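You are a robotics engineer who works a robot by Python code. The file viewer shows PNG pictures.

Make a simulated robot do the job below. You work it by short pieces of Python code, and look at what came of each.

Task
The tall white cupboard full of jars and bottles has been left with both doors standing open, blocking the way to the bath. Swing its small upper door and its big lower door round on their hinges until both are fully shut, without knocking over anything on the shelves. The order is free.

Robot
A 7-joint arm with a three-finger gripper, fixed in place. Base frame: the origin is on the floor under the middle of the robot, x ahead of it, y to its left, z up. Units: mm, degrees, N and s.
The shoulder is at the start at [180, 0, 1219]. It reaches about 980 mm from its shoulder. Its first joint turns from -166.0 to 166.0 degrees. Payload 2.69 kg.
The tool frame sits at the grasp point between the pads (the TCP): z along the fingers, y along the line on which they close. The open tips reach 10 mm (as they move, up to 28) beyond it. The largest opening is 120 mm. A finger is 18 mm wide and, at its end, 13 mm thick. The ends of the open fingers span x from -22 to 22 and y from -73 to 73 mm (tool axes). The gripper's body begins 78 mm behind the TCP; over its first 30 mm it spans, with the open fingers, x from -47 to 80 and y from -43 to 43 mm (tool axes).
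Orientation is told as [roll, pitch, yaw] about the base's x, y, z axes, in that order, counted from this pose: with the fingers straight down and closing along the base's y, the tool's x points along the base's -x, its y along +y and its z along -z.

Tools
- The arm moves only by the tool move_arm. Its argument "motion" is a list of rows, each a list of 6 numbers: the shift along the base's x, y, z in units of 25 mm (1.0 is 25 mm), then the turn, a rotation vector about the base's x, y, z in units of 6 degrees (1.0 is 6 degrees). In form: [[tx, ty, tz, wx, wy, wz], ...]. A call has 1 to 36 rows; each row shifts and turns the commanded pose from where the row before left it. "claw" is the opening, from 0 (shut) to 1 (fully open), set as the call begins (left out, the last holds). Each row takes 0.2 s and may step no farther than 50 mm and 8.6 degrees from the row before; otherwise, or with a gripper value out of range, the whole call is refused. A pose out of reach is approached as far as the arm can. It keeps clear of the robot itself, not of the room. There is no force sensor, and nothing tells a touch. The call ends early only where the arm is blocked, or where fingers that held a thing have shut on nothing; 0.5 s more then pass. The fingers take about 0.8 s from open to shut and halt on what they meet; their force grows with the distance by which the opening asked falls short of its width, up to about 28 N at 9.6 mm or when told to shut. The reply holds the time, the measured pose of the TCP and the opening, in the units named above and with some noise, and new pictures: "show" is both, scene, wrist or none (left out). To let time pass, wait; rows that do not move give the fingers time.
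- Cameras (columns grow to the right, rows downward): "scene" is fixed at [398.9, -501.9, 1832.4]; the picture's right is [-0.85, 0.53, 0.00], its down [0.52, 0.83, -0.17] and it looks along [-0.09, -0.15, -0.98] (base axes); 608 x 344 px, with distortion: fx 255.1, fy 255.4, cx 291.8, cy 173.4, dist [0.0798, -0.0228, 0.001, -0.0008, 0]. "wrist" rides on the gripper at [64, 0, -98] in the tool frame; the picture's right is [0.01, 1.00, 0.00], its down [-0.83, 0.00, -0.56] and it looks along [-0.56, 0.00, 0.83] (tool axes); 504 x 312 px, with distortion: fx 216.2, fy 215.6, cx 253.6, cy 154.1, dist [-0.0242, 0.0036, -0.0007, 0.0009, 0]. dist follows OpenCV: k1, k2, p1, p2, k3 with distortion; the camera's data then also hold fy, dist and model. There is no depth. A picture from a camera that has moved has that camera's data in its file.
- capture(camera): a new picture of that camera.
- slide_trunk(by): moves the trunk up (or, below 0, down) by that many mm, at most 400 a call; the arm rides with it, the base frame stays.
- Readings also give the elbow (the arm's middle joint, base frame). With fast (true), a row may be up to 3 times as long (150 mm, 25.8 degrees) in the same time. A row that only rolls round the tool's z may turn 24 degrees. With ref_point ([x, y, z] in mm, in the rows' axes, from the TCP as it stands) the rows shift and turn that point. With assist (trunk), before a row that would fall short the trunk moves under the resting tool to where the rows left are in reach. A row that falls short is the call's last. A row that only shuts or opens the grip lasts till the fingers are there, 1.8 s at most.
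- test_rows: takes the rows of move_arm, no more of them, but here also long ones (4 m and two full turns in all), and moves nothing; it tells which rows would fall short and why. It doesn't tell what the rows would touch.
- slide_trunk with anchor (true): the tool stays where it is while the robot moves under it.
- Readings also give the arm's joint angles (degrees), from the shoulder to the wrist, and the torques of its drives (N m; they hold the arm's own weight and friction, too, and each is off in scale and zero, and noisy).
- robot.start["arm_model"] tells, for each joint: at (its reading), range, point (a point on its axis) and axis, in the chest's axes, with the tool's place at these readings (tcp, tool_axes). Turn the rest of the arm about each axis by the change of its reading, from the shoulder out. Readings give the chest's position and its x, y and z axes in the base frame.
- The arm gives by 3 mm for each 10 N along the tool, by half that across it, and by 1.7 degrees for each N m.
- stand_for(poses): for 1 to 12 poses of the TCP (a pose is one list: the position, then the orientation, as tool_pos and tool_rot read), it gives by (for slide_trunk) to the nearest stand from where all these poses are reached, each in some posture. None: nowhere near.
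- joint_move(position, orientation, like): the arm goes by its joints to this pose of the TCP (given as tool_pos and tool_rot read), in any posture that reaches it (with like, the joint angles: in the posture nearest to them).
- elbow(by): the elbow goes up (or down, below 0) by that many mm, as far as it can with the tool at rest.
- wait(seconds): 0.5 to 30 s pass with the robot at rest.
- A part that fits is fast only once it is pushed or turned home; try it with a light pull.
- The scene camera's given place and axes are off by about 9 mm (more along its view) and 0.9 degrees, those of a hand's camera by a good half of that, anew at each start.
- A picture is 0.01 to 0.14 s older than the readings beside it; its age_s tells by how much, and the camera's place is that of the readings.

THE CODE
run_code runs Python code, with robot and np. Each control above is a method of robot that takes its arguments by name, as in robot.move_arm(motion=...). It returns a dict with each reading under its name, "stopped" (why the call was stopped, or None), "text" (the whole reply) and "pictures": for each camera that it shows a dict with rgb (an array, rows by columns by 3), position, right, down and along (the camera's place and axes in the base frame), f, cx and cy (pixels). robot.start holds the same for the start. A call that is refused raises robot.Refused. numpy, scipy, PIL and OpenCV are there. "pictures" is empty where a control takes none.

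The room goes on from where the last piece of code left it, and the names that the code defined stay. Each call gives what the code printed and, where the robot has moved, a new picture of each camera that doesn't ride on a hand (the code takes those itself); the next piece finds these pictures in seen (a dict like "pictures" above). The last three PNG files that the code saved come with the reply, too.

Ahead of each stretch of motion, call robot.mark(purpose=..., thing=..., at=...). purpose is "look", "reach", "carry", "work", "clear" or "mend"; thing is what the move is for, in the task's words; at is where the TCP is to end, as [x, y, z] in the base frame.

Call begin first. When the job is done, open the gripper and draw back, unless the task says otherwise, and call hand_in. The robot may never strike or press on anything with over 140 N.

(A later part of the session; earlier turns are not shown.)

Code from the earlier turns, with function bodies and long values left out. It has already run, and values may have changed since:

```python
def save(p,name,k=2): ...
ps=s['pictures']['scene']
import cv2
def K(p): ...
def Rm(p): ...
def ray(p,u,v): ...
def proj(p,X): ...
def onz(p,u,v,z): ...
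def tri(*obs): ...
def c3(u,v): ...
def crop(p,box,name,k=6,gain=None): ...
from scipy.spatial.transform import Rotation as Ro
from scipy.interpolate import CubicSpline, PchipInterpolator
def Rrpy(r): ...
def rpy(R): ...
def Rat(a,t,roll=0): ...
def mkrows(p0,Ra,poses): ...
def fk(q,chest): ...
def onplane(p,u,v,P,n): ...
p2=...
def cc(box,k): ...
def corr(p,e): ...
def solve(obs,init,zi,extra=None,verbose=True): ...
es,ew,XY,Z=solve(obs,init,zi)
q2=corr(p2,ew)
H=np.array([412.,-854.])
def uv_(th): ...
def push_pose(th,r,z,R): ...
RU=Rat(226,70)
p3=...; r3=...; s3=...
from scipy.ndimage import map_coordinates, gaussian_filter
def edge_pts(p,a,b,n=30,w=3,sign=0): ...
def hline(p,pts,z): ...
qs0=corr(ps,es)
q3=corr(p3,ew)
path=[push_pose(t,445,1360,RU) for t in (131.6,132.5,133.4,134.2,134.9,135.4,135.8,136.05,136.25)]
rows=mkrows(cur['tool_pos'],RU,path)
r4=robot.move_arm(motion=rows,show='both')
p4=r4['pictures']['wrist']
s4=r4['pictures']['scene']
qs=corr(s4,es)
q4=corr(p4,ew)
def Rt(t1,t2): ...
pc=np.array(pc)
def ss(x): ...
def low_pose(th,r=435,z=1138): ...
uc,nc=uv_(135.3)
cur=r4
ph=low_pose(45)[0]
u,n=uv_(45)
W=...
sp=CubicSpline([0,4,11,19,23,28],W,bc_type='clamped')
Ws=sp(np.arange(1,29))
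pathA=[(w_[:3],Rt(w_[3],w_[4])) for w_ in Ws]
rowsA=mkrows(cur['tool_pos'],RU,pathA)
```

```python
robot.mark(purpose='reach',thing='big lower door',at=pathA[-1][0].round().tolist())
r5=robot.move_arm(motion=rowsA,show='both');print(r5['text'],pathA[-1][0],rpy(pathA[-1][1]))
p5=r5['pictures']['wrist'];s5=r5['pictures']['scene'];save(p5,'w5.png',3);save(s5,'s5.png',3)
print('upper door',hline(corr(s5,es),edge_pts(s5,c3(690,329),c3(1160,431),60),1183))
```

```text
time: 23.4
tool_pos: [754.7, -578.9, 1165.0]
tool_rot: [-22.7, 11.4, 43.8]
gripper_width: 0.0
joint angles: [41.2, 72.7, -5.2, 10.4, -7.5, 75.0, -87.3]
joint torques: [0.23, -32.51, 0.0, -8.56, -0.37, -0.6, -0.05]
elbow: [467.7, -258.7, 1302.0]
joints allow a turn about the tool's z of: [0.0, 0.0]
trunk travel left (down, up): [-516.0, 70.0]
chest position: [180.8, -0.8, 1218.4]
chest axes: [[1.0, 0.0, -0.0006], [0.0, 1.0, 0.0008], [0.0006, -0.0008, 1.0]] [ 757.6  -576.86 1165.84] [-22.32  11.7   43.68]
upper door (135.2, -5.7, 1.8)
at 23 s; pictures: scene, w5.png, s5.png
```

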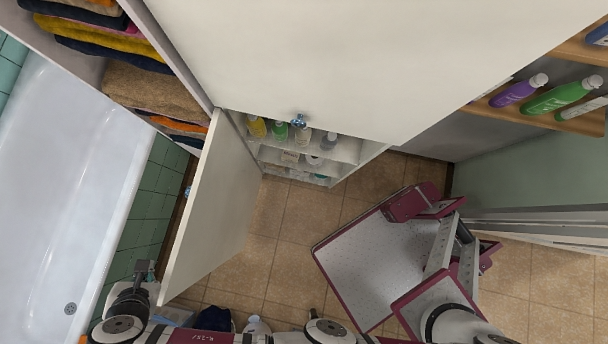

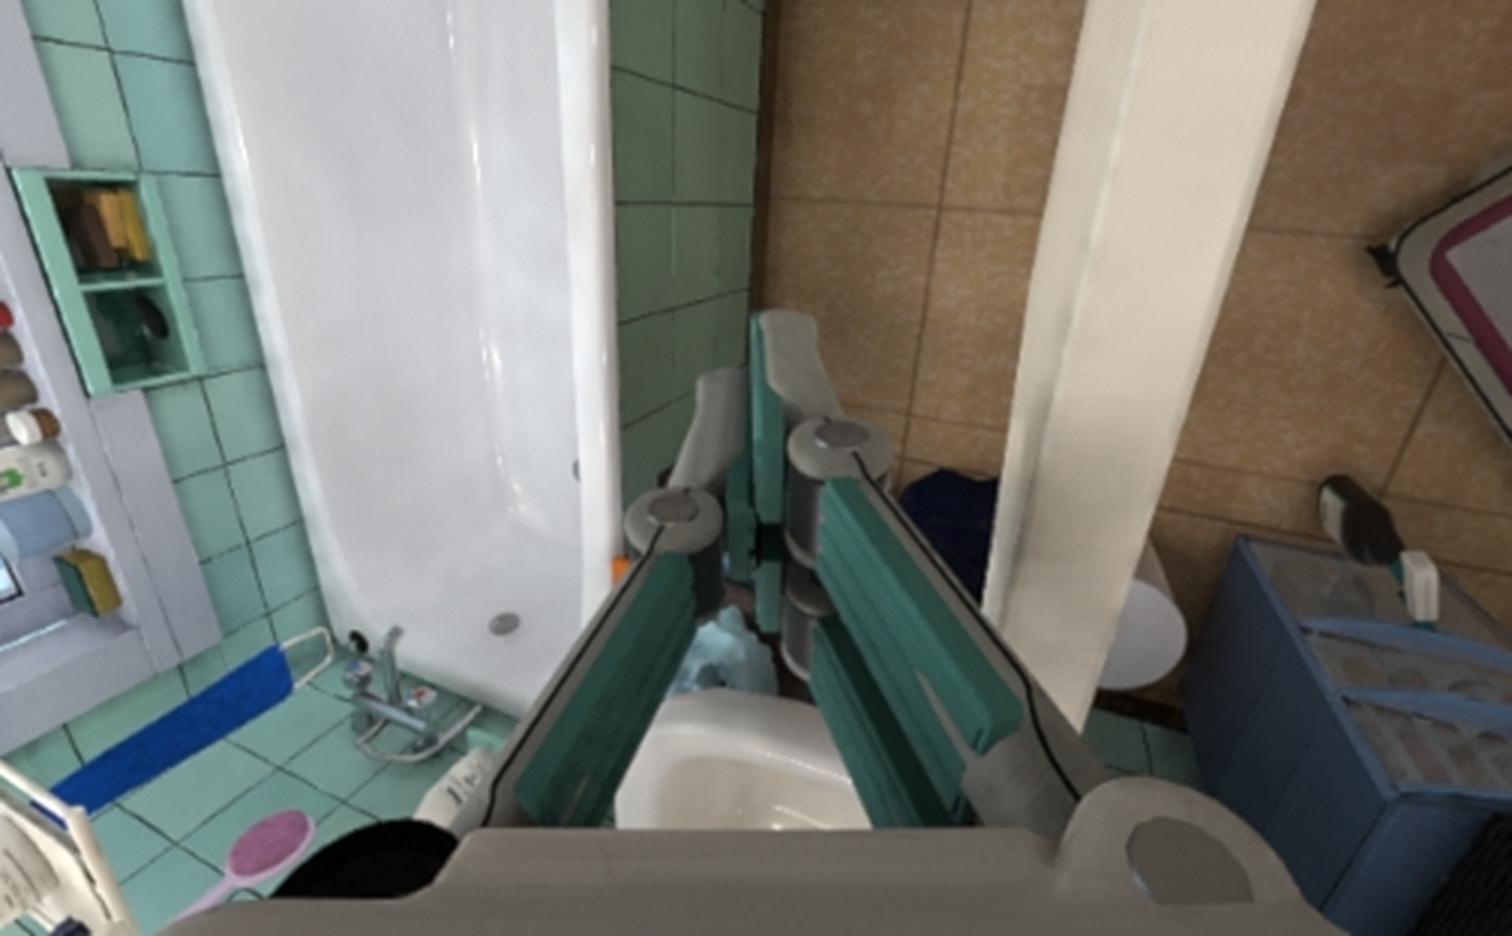

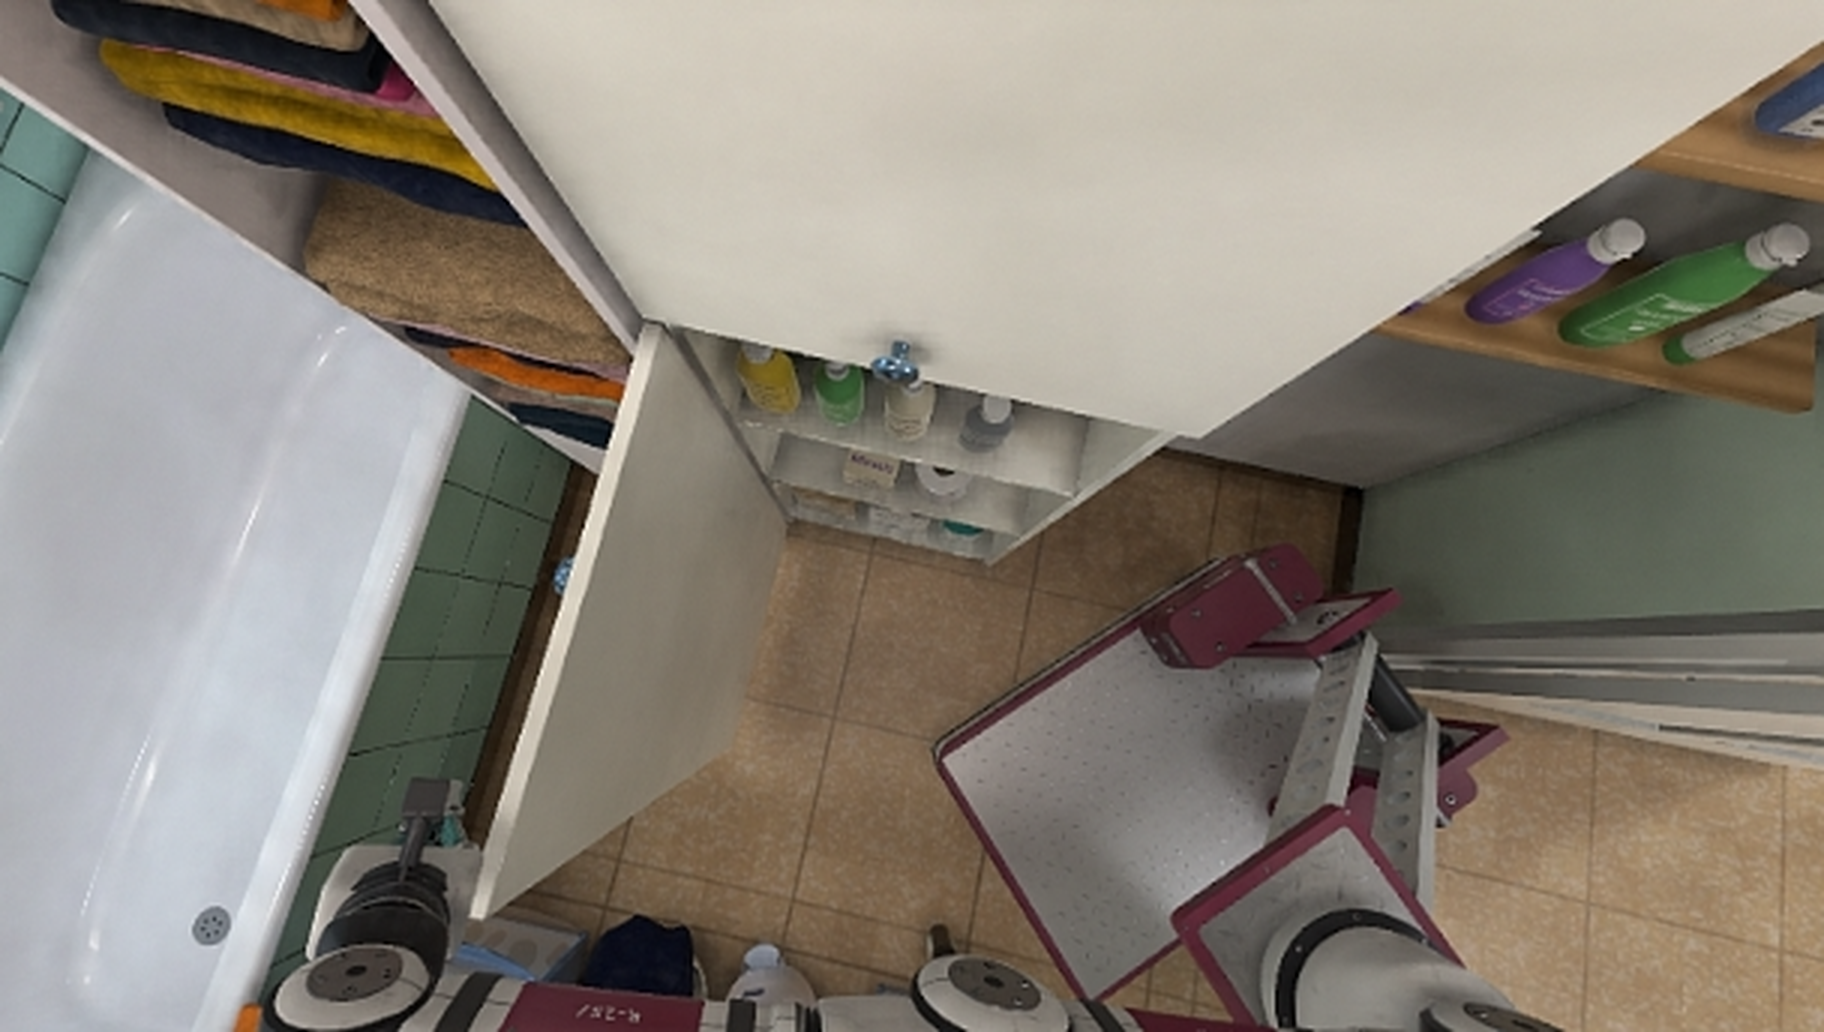

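```python
cur=r5
steps=np.r_[.7,.9,1.1,1.5,2.0,2.5,[2.9]*24,2.6,2.2,1.8,1.4,1.0,.6]
ths=43.3+np.cumsum(steps);print(ths)
path=[low_pose(t)[:2] for t in ths]
rows=mkrows(cur['tool_pos'],Rrpy(cur['tool_rot']),path)
t=robot.test_rows(motion=rows)['text'];print(t)
if 'every row is in reach' in t:
    robot.mark(purpose='work',thing='big lower door',at=path[-1][0].round().tolist())
    r6=robot.move_arm(motion=rows,show='both');print(r6['text'],path[-1][0],rpy(path[-1][1]))
    p6=r6['pictures']['wrist'];s6=r6['pictures']['scene'];save(p6,'w6.png',3);save(s6,'s6.png',3)
```

```text
[ 44.   44.9  46.   47.5  49.5  52.   54.9  57.8  60.7  63.6  66.5  69.4  72.3  75.2  78.1  81.   83.9  86.8  89.7  92.6  95.5  98.4 101.3 104.2 107.1 110.
 112.9 115.8 118.7 121.6 124.2 126.4 128.2 129.6 130.6 131.2]
rows 36 max step 23.551410417830194 2.831168731540912
would fall short: row 1 (row 1: the arm is stretched; short by 6.0 mm and 3.0 degrees; another posture of the arm reaches the last pose; with assist the robot looks for a place from which the rows are in reach)
at 23 s; pictures: scene
```

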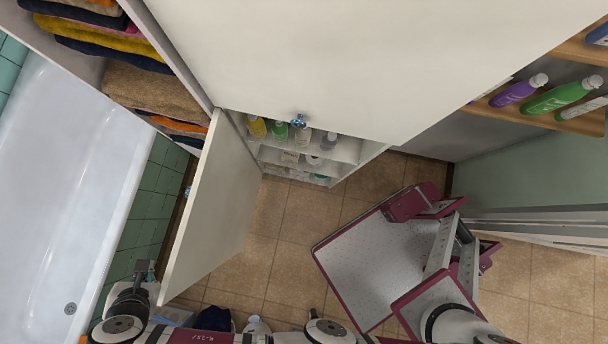

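```python
def low_pose(th,r=435,z=1138):
    R=Rt(12+48*ss((th-48)/(126-48)),23*(1-ss((th-45)/(86-45))))
    r=r-4*(1-ss((th-44)/15))
    u,n=uv_(th);p=np.array([*H,z])+r*u-27*R[:,2]
    P=pc@R.T+p;m=P[:,2]<1180
    d=((P[m]-np.r_[H,0])@n);return p-d.min()*n,R,pc[m][d.argmin()]
path=[low_pose(t)[:2] for t in ths]
print([p.round() for p,_ in path[:4]])
rows=mkrows(cur['tool_pos'],Rrpy(cur['tool_rot']),path)
t=robot.test_rows(motion=rows)['text'];print(t)
if 'every row is in reach' in t:
    robot.mark(purpose='work',thing='big lower door',at=path[-1][0].round().tolist())
    r6=robot.move_arm(motion=rows,show='both');print(r6['text'],path[-1][0],rpy(path[-1][1]))
    p6=r6['pictures']['wrist'];s6=r6['pictures']['scene'];save(p6,'w6.png',3);save(s6,'s6.png',3)
```

```text
[array([ 751., -577., 1162.]), array([ 746., -571., 1162.]), array([ 741., -564., 1162.]), array([ 733., -555., 1162.])]
rows 36 max step 24.88270931594412 3.1555489727292825
every row is in reach
time: 30.8
tool_pos: [150.3, -502.8, 1152.5]
tool_rot: [0.4, 60.0, 46.1]
gripper_width: 0.0
joint angles: [23.3, 38.1, -60.2, 131.4, -97.7, 20.4, -21.3]
joint torques: [0.08, -14.79, -5.58, -4.5, -0.29, 1.5, 0.06]
elbow: [400.4, -129.2, 1517.5]
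joints allow a turn about the tool's z of: [200.0, -220.0]
trunk travel left (down, up): [-516.0, 70.0]
chest position: [178.9, -0.0, 1219.5]
chest axes: [[1.0, 0.0, -0.0003], [0.0, 1.0, 0.0006], [0.0003, -0.0006, 1.0]] [ 150.72 -502.   1151.5 ] [ 0. 60. 46.]
at 31 s; pictures: scene, w6.png, s6.png
```

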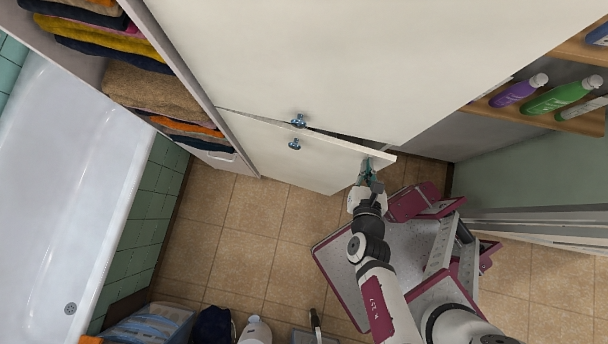

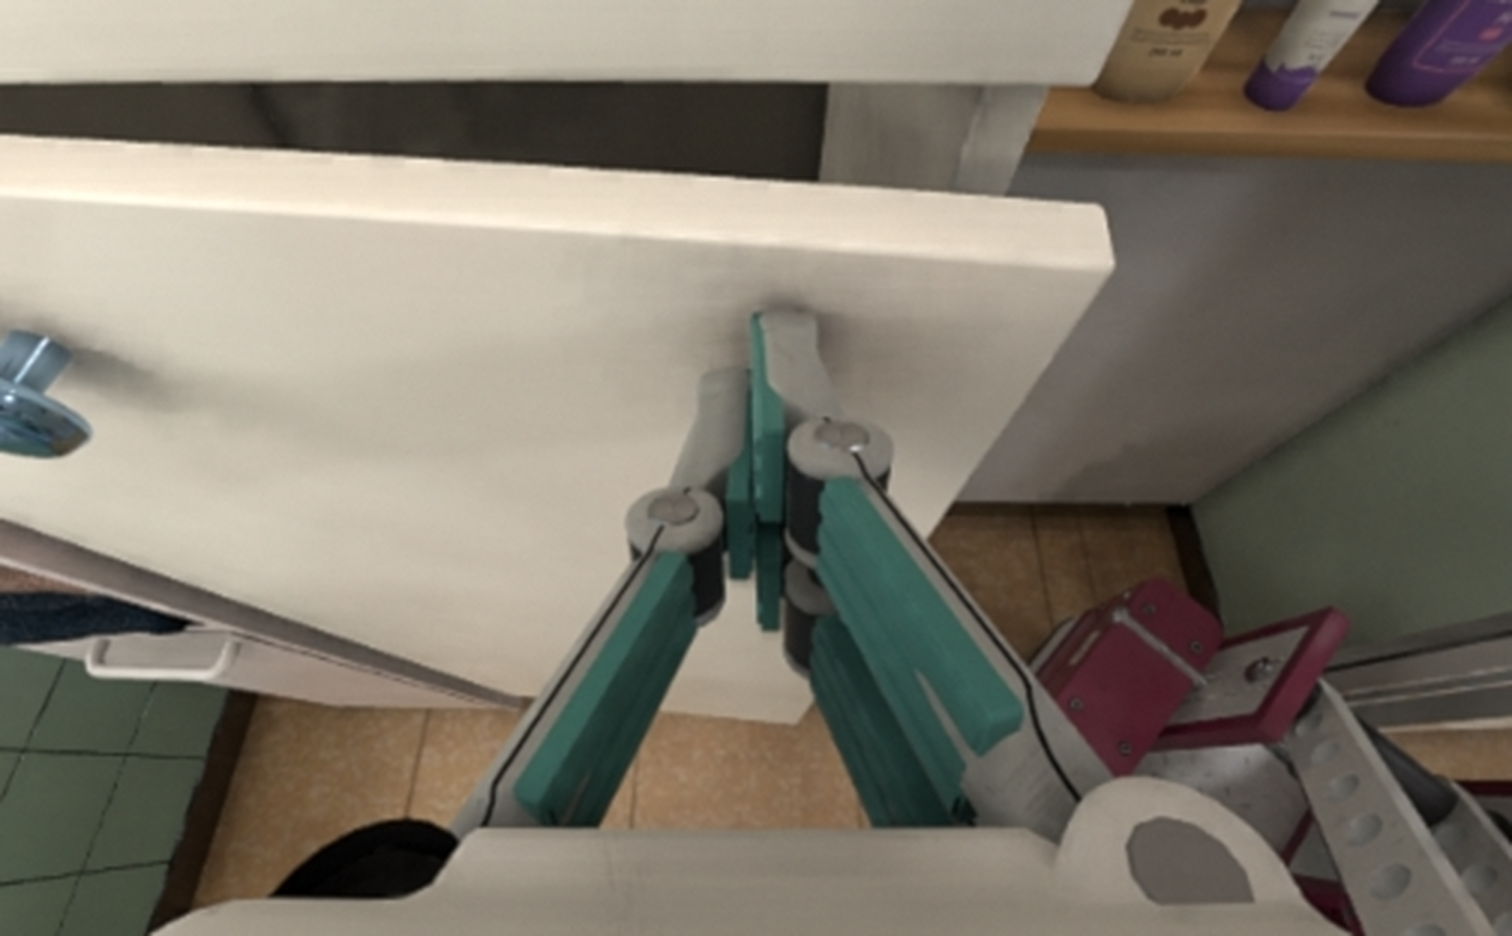

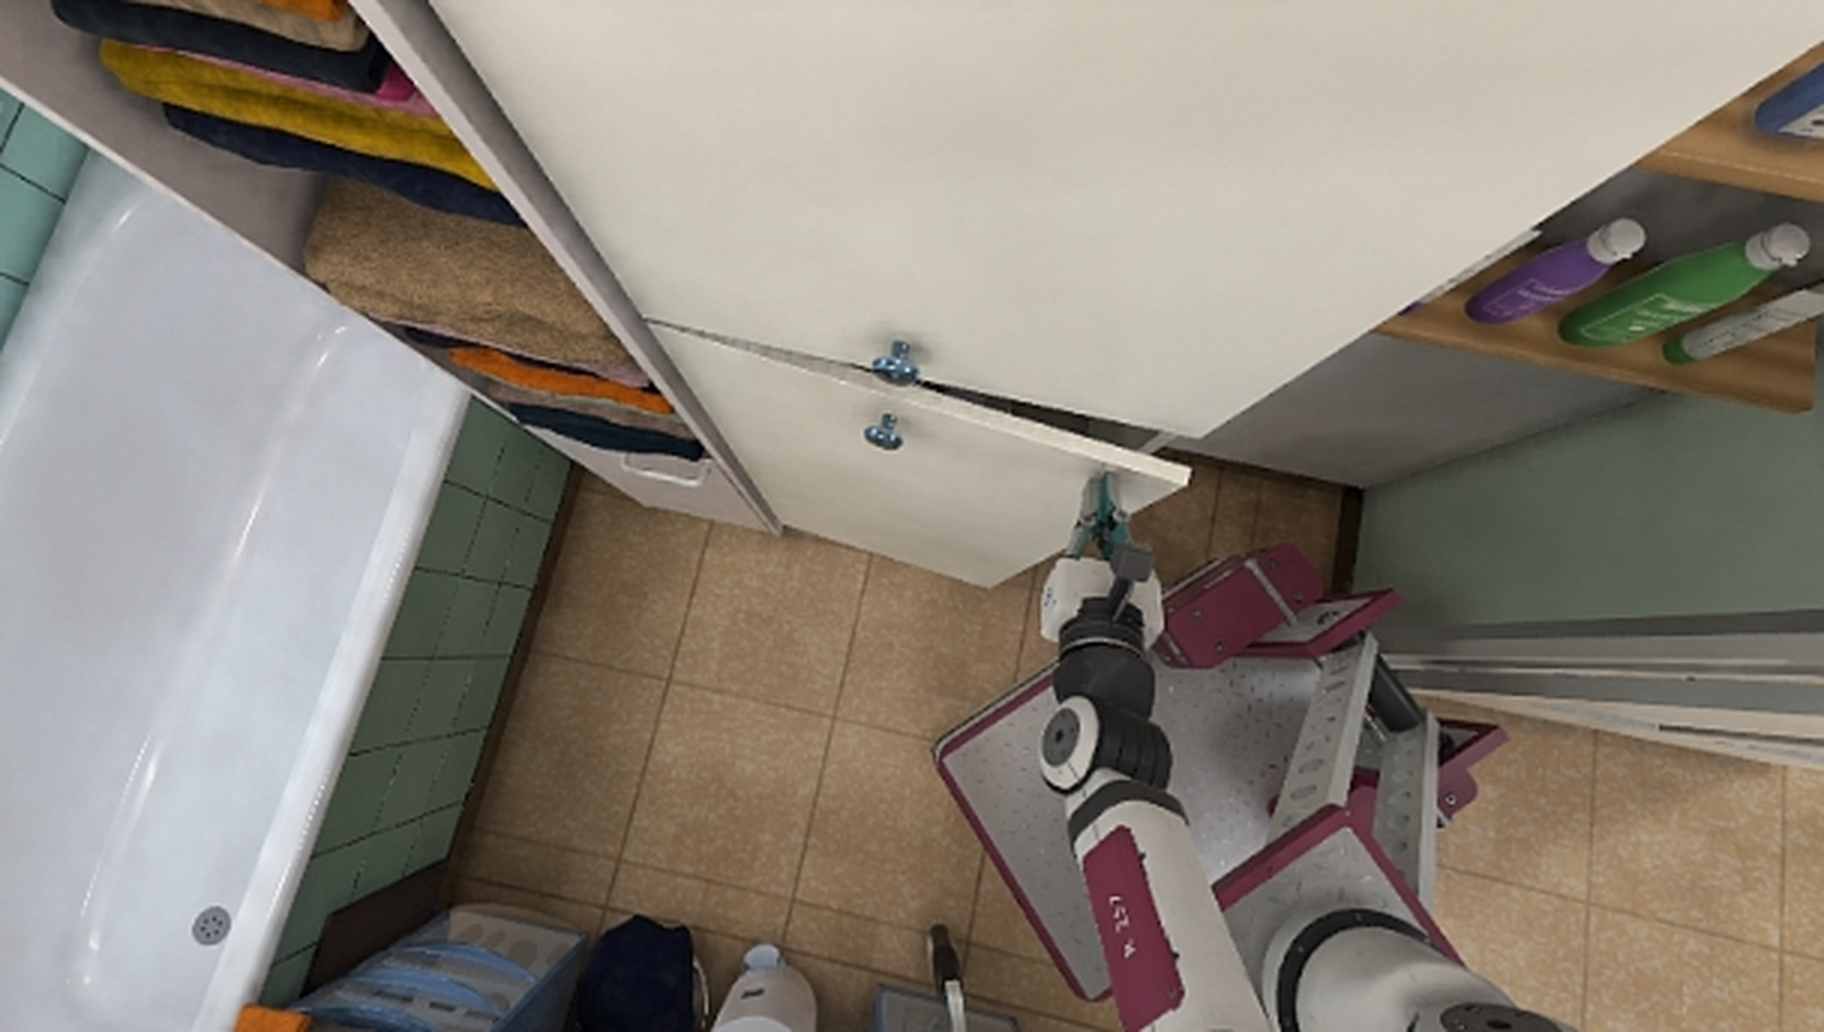

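```python
cur=r6
path=[low_pose(t)[:2] for t in (131.8,132.6,133.5,134.3,134.95,135.45,135.85,136.1,136.3)]
rows=mkrows(cur['tool_pos'],path[0][1],path)
robot.mark(purpose='work',thing='big lower door',at=path[-1][0].round().tolist())
r7=robot.move_arm(motion=rows,show='both');print(r7['text'],path[-1][0])
p7=r7['pictures']['wrist'];s7=r7['pictures']['scene'];save(p7,'w7.png',3);save(s7,'s7.png',3)
```

```text
rows 9 max step 7.014607760012696 0.0
time: 32.9
tool_pos: [123.8, -528.3, 1153.0]
tool_rot: [0.2, 60.0, 46.1]
gripper_width: 0.0
joint angles: [30.2, 39.1, -58.5, 128.3, -105.3, 18.8, -16.8]
joint torques: [1.95, -14.57, -7.64, -6.18, -0.24, 1.67, -0.12]
elbow: [389.0, -160.0, 1510.9]
joints allow a turn about the tool's z of: [200.0, -220.0]
trunk travel left (down, up): [-516.0, 70.0]
chest position: [179.1, 0.5, 1219.4]
chest axes: [[1.0, 0.0001, -0.0004], [-0.0001, 1.0, 0.0002], [0.0004, -0.0002, 1.0]] [ 121.35 -528.69 1151.5 ]
at 33 s; pictures: scene, w7.png, s7.png
```

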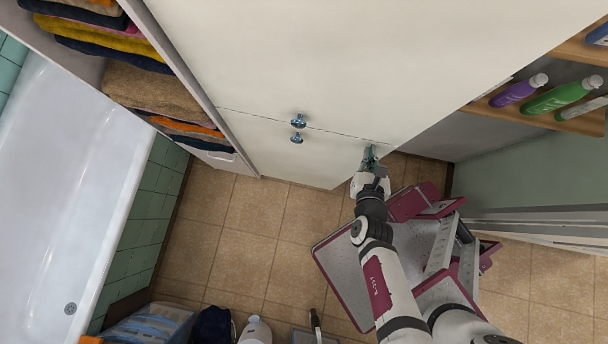

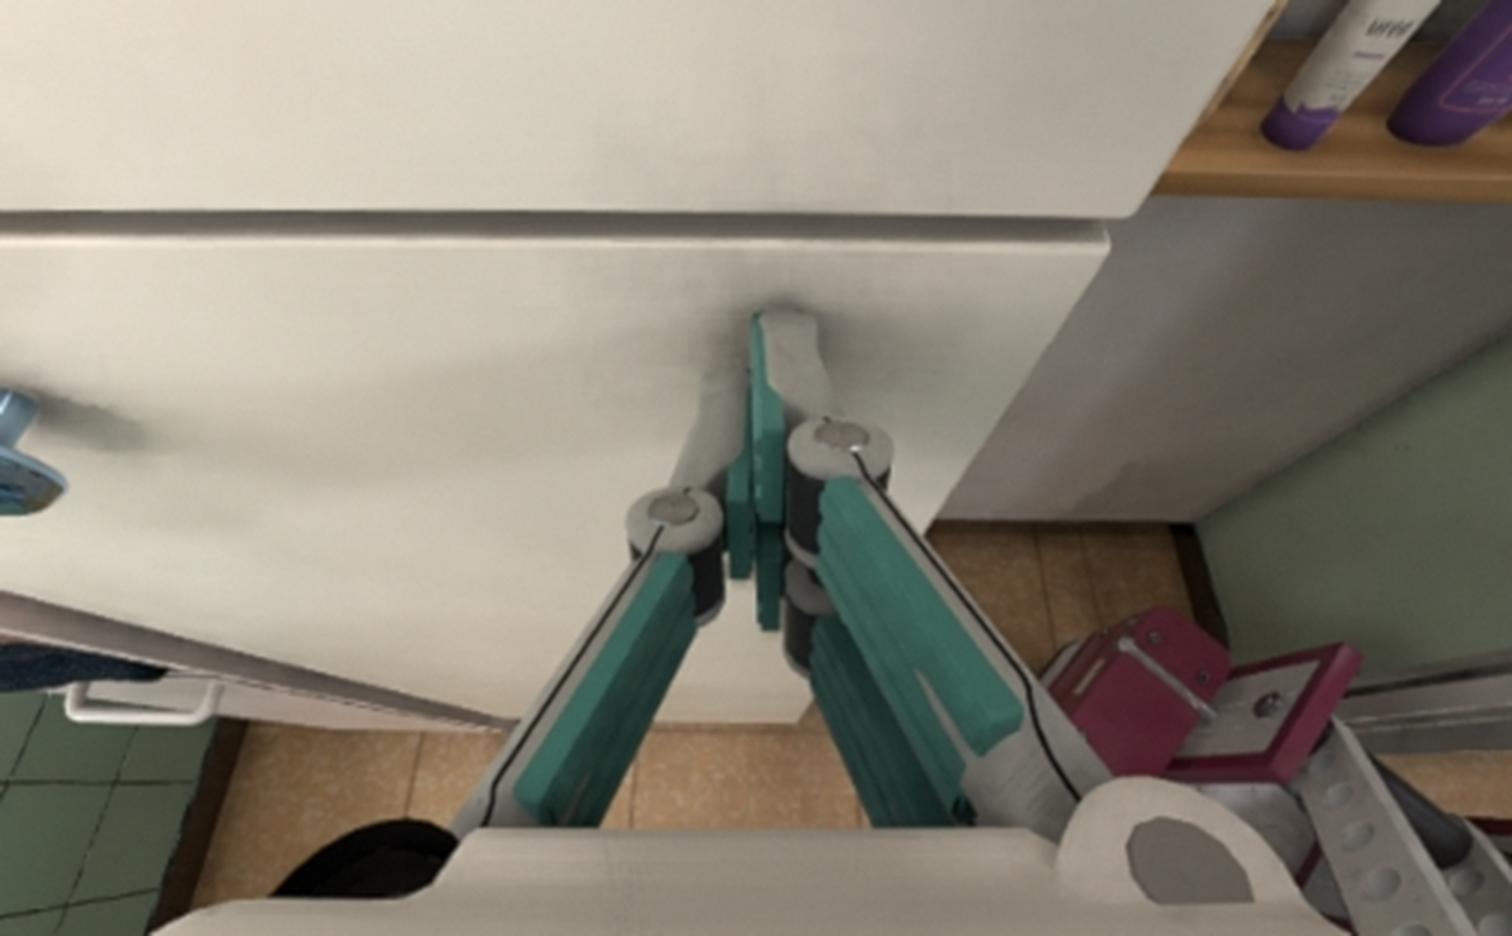

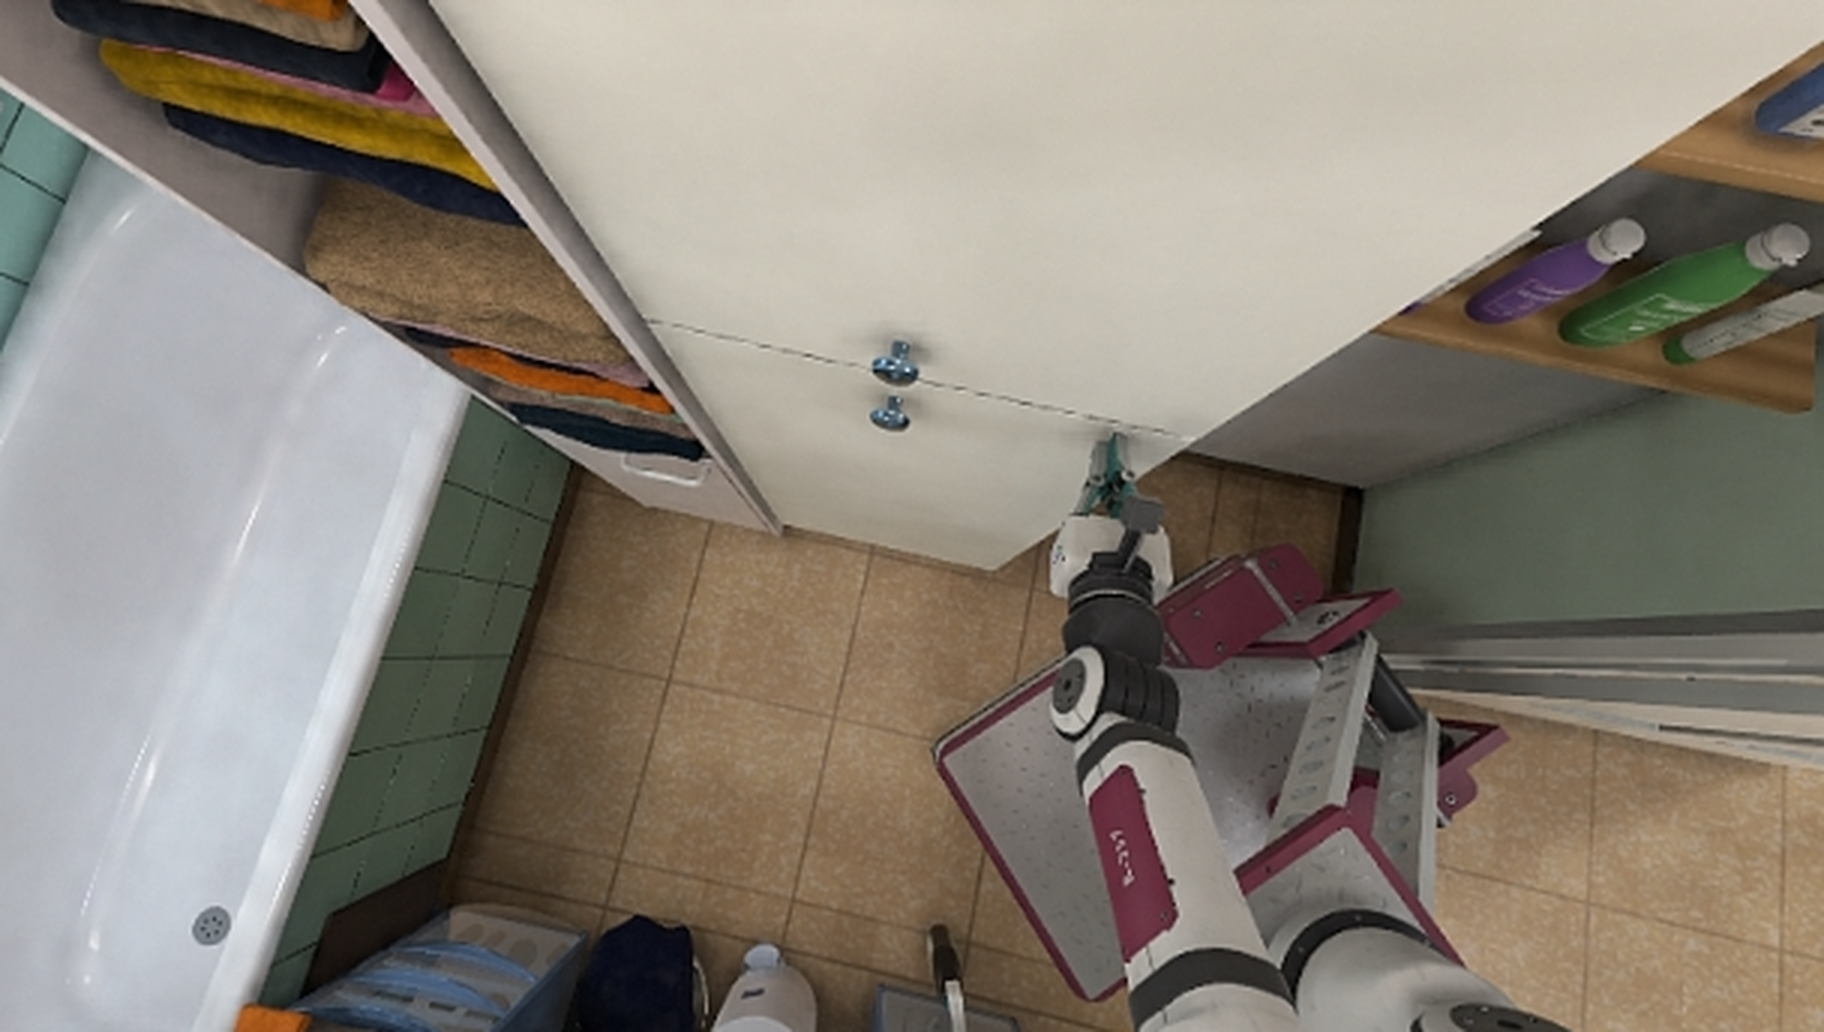

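```python
d=np.array([135.,85,70]);fr=np.array([.06,.11,.15,.18,.18,.15,.11,.06])
rows=[list(d*f/25)+[0,0,0] for f in fr]
t=robot.test_rows(motion=rows)['text'];print(t)
if 'every row is in reach' in t:
    robot.mark(purpose='clear',thing='big lower door',at=(np.array(r7['tool_pos'])+d).round().tolist())
    r8=robot.move_arm(motion=rows,claw=1,show='both');print(r8['text'])
    p8=r8['pictures']['wrist'];s8=r8['pictures']['scene'];save(p8,'w8.png',3);save(s8,'s8.png',3)
    for s_ in (s7,s8):
        print('lower bottom edge',hline(corr(s_,es),edge_pts(s_,c3(800,528),c3(985,568),40),100),'upper free edge',edge_pts(s_,c3(1230,418),c3(1360,337),30).mean(0))
```

```text
every row is in reach
time: 35.7
tool_pos: [255.7, -443.8, 1223.2]
tool_rot: [0.1, 60.1, 46.0]
gripper_width: 119.7
joint angles: [2.4, 22.5, -60.1, 129.5, -65.9, 42.6, -51.2]
joint torques: [0.6, -10.11, -3.51, -6.38, -0.75, 0.84, -0.14]
elbow: [348.8, -40.9, 1577.3]
joints allow a turn about the tool's z of: [350.0, -120.0]
trunk travel left (down, up): [-516.0, 70.0]
chest position: [180.0, -0.1, 1217.0]
chest axes: [[1.0, 0.0, -0.0003], [0.0, 1.0, 0.0003], [0.0003, -0.0003, 1.0]]
lower bottom edge (135.06, -3.7, 0.9) upper free edge [431.26 125.39]
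lower bottom edge (135.08, -3.7, 0.9) upper free edge [431.26 125.39]
at 36 s; pictures: scene, w8.png, s8.png
```

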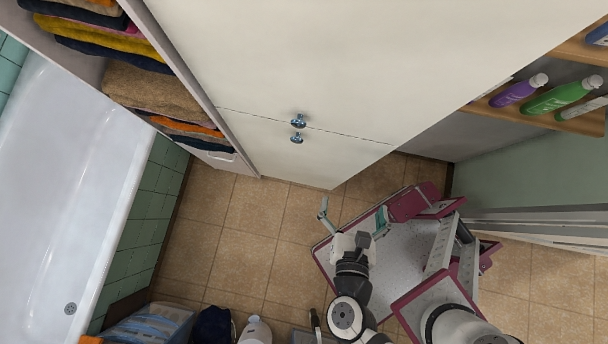

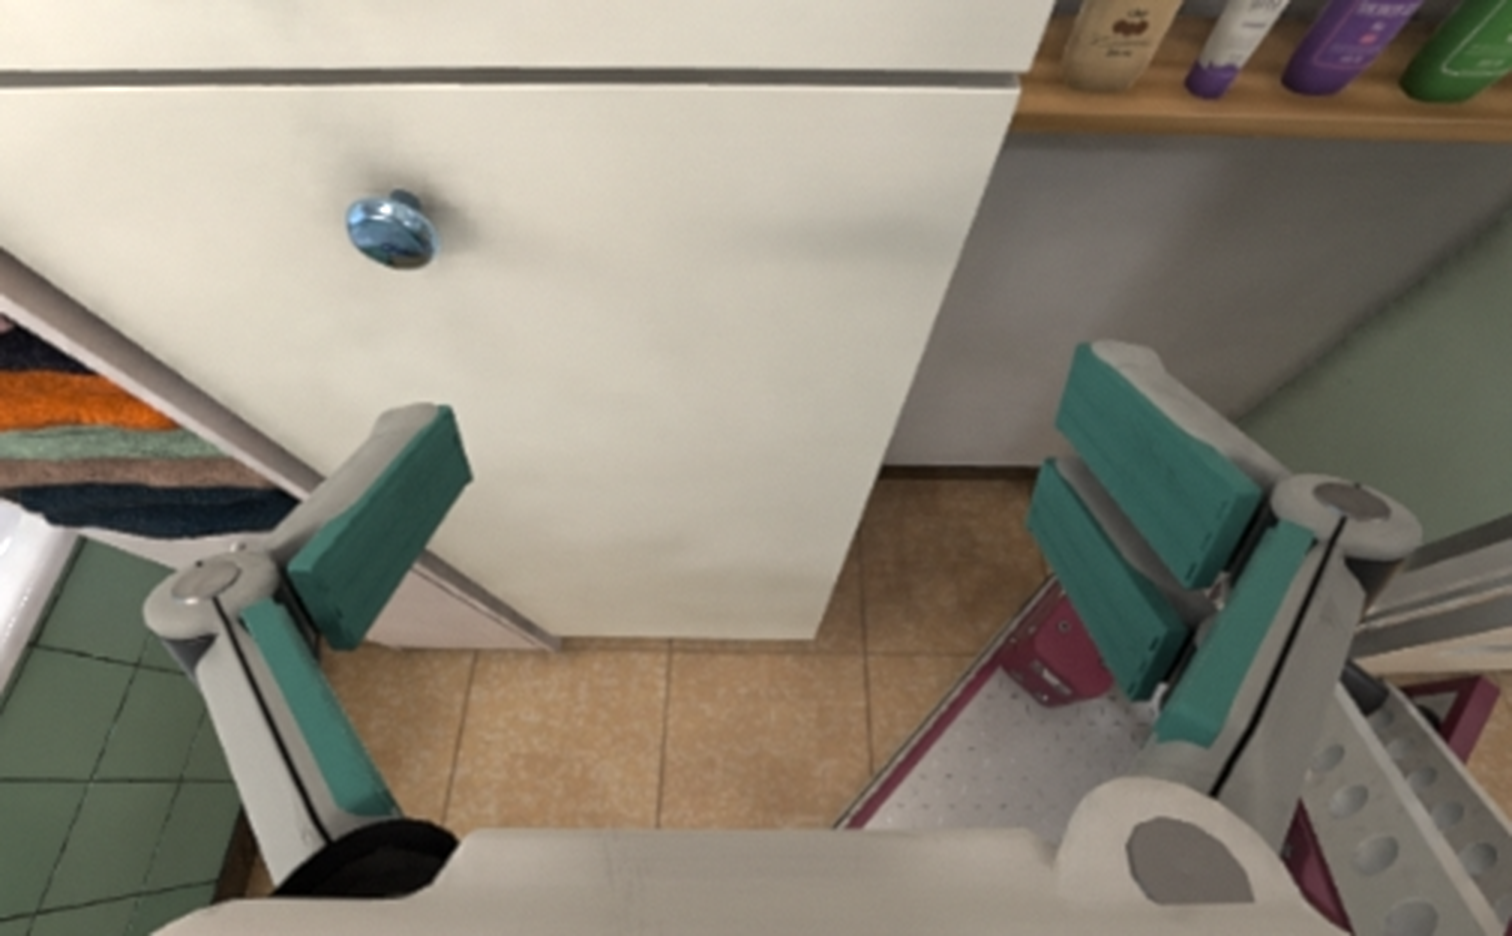

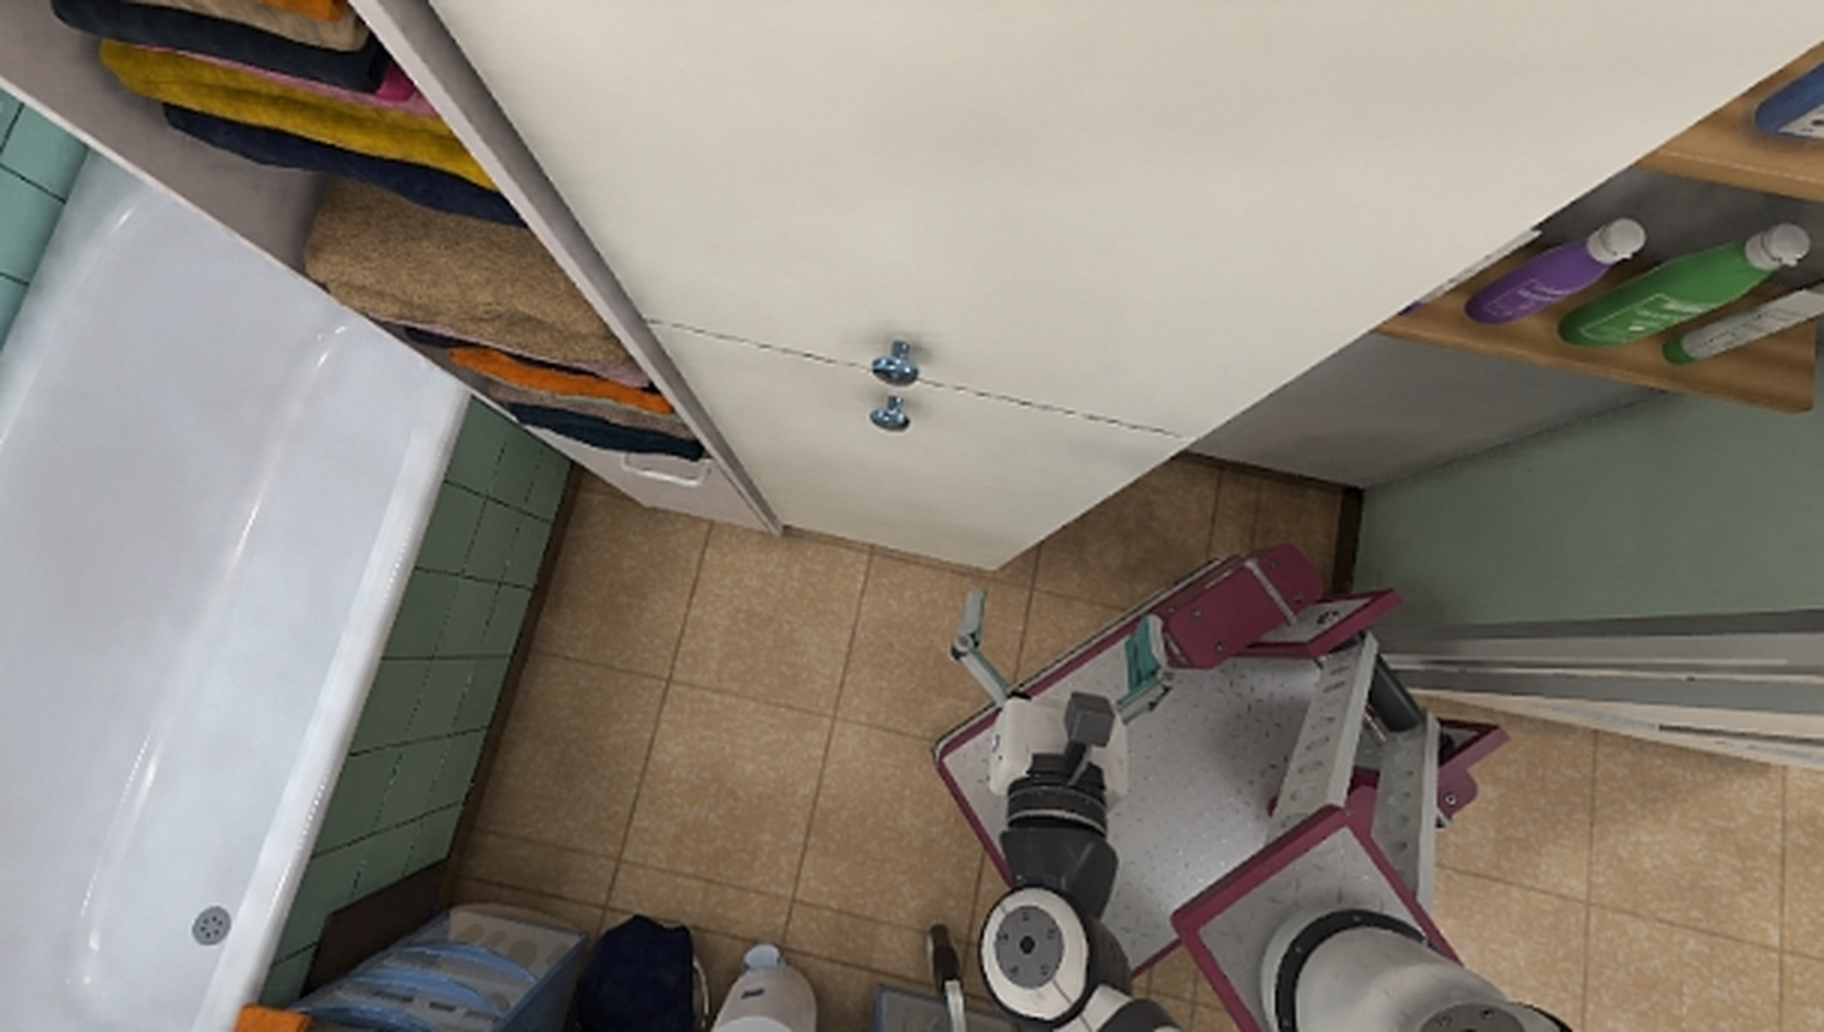

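Request:
hand_in()

```text
Handed in.
```

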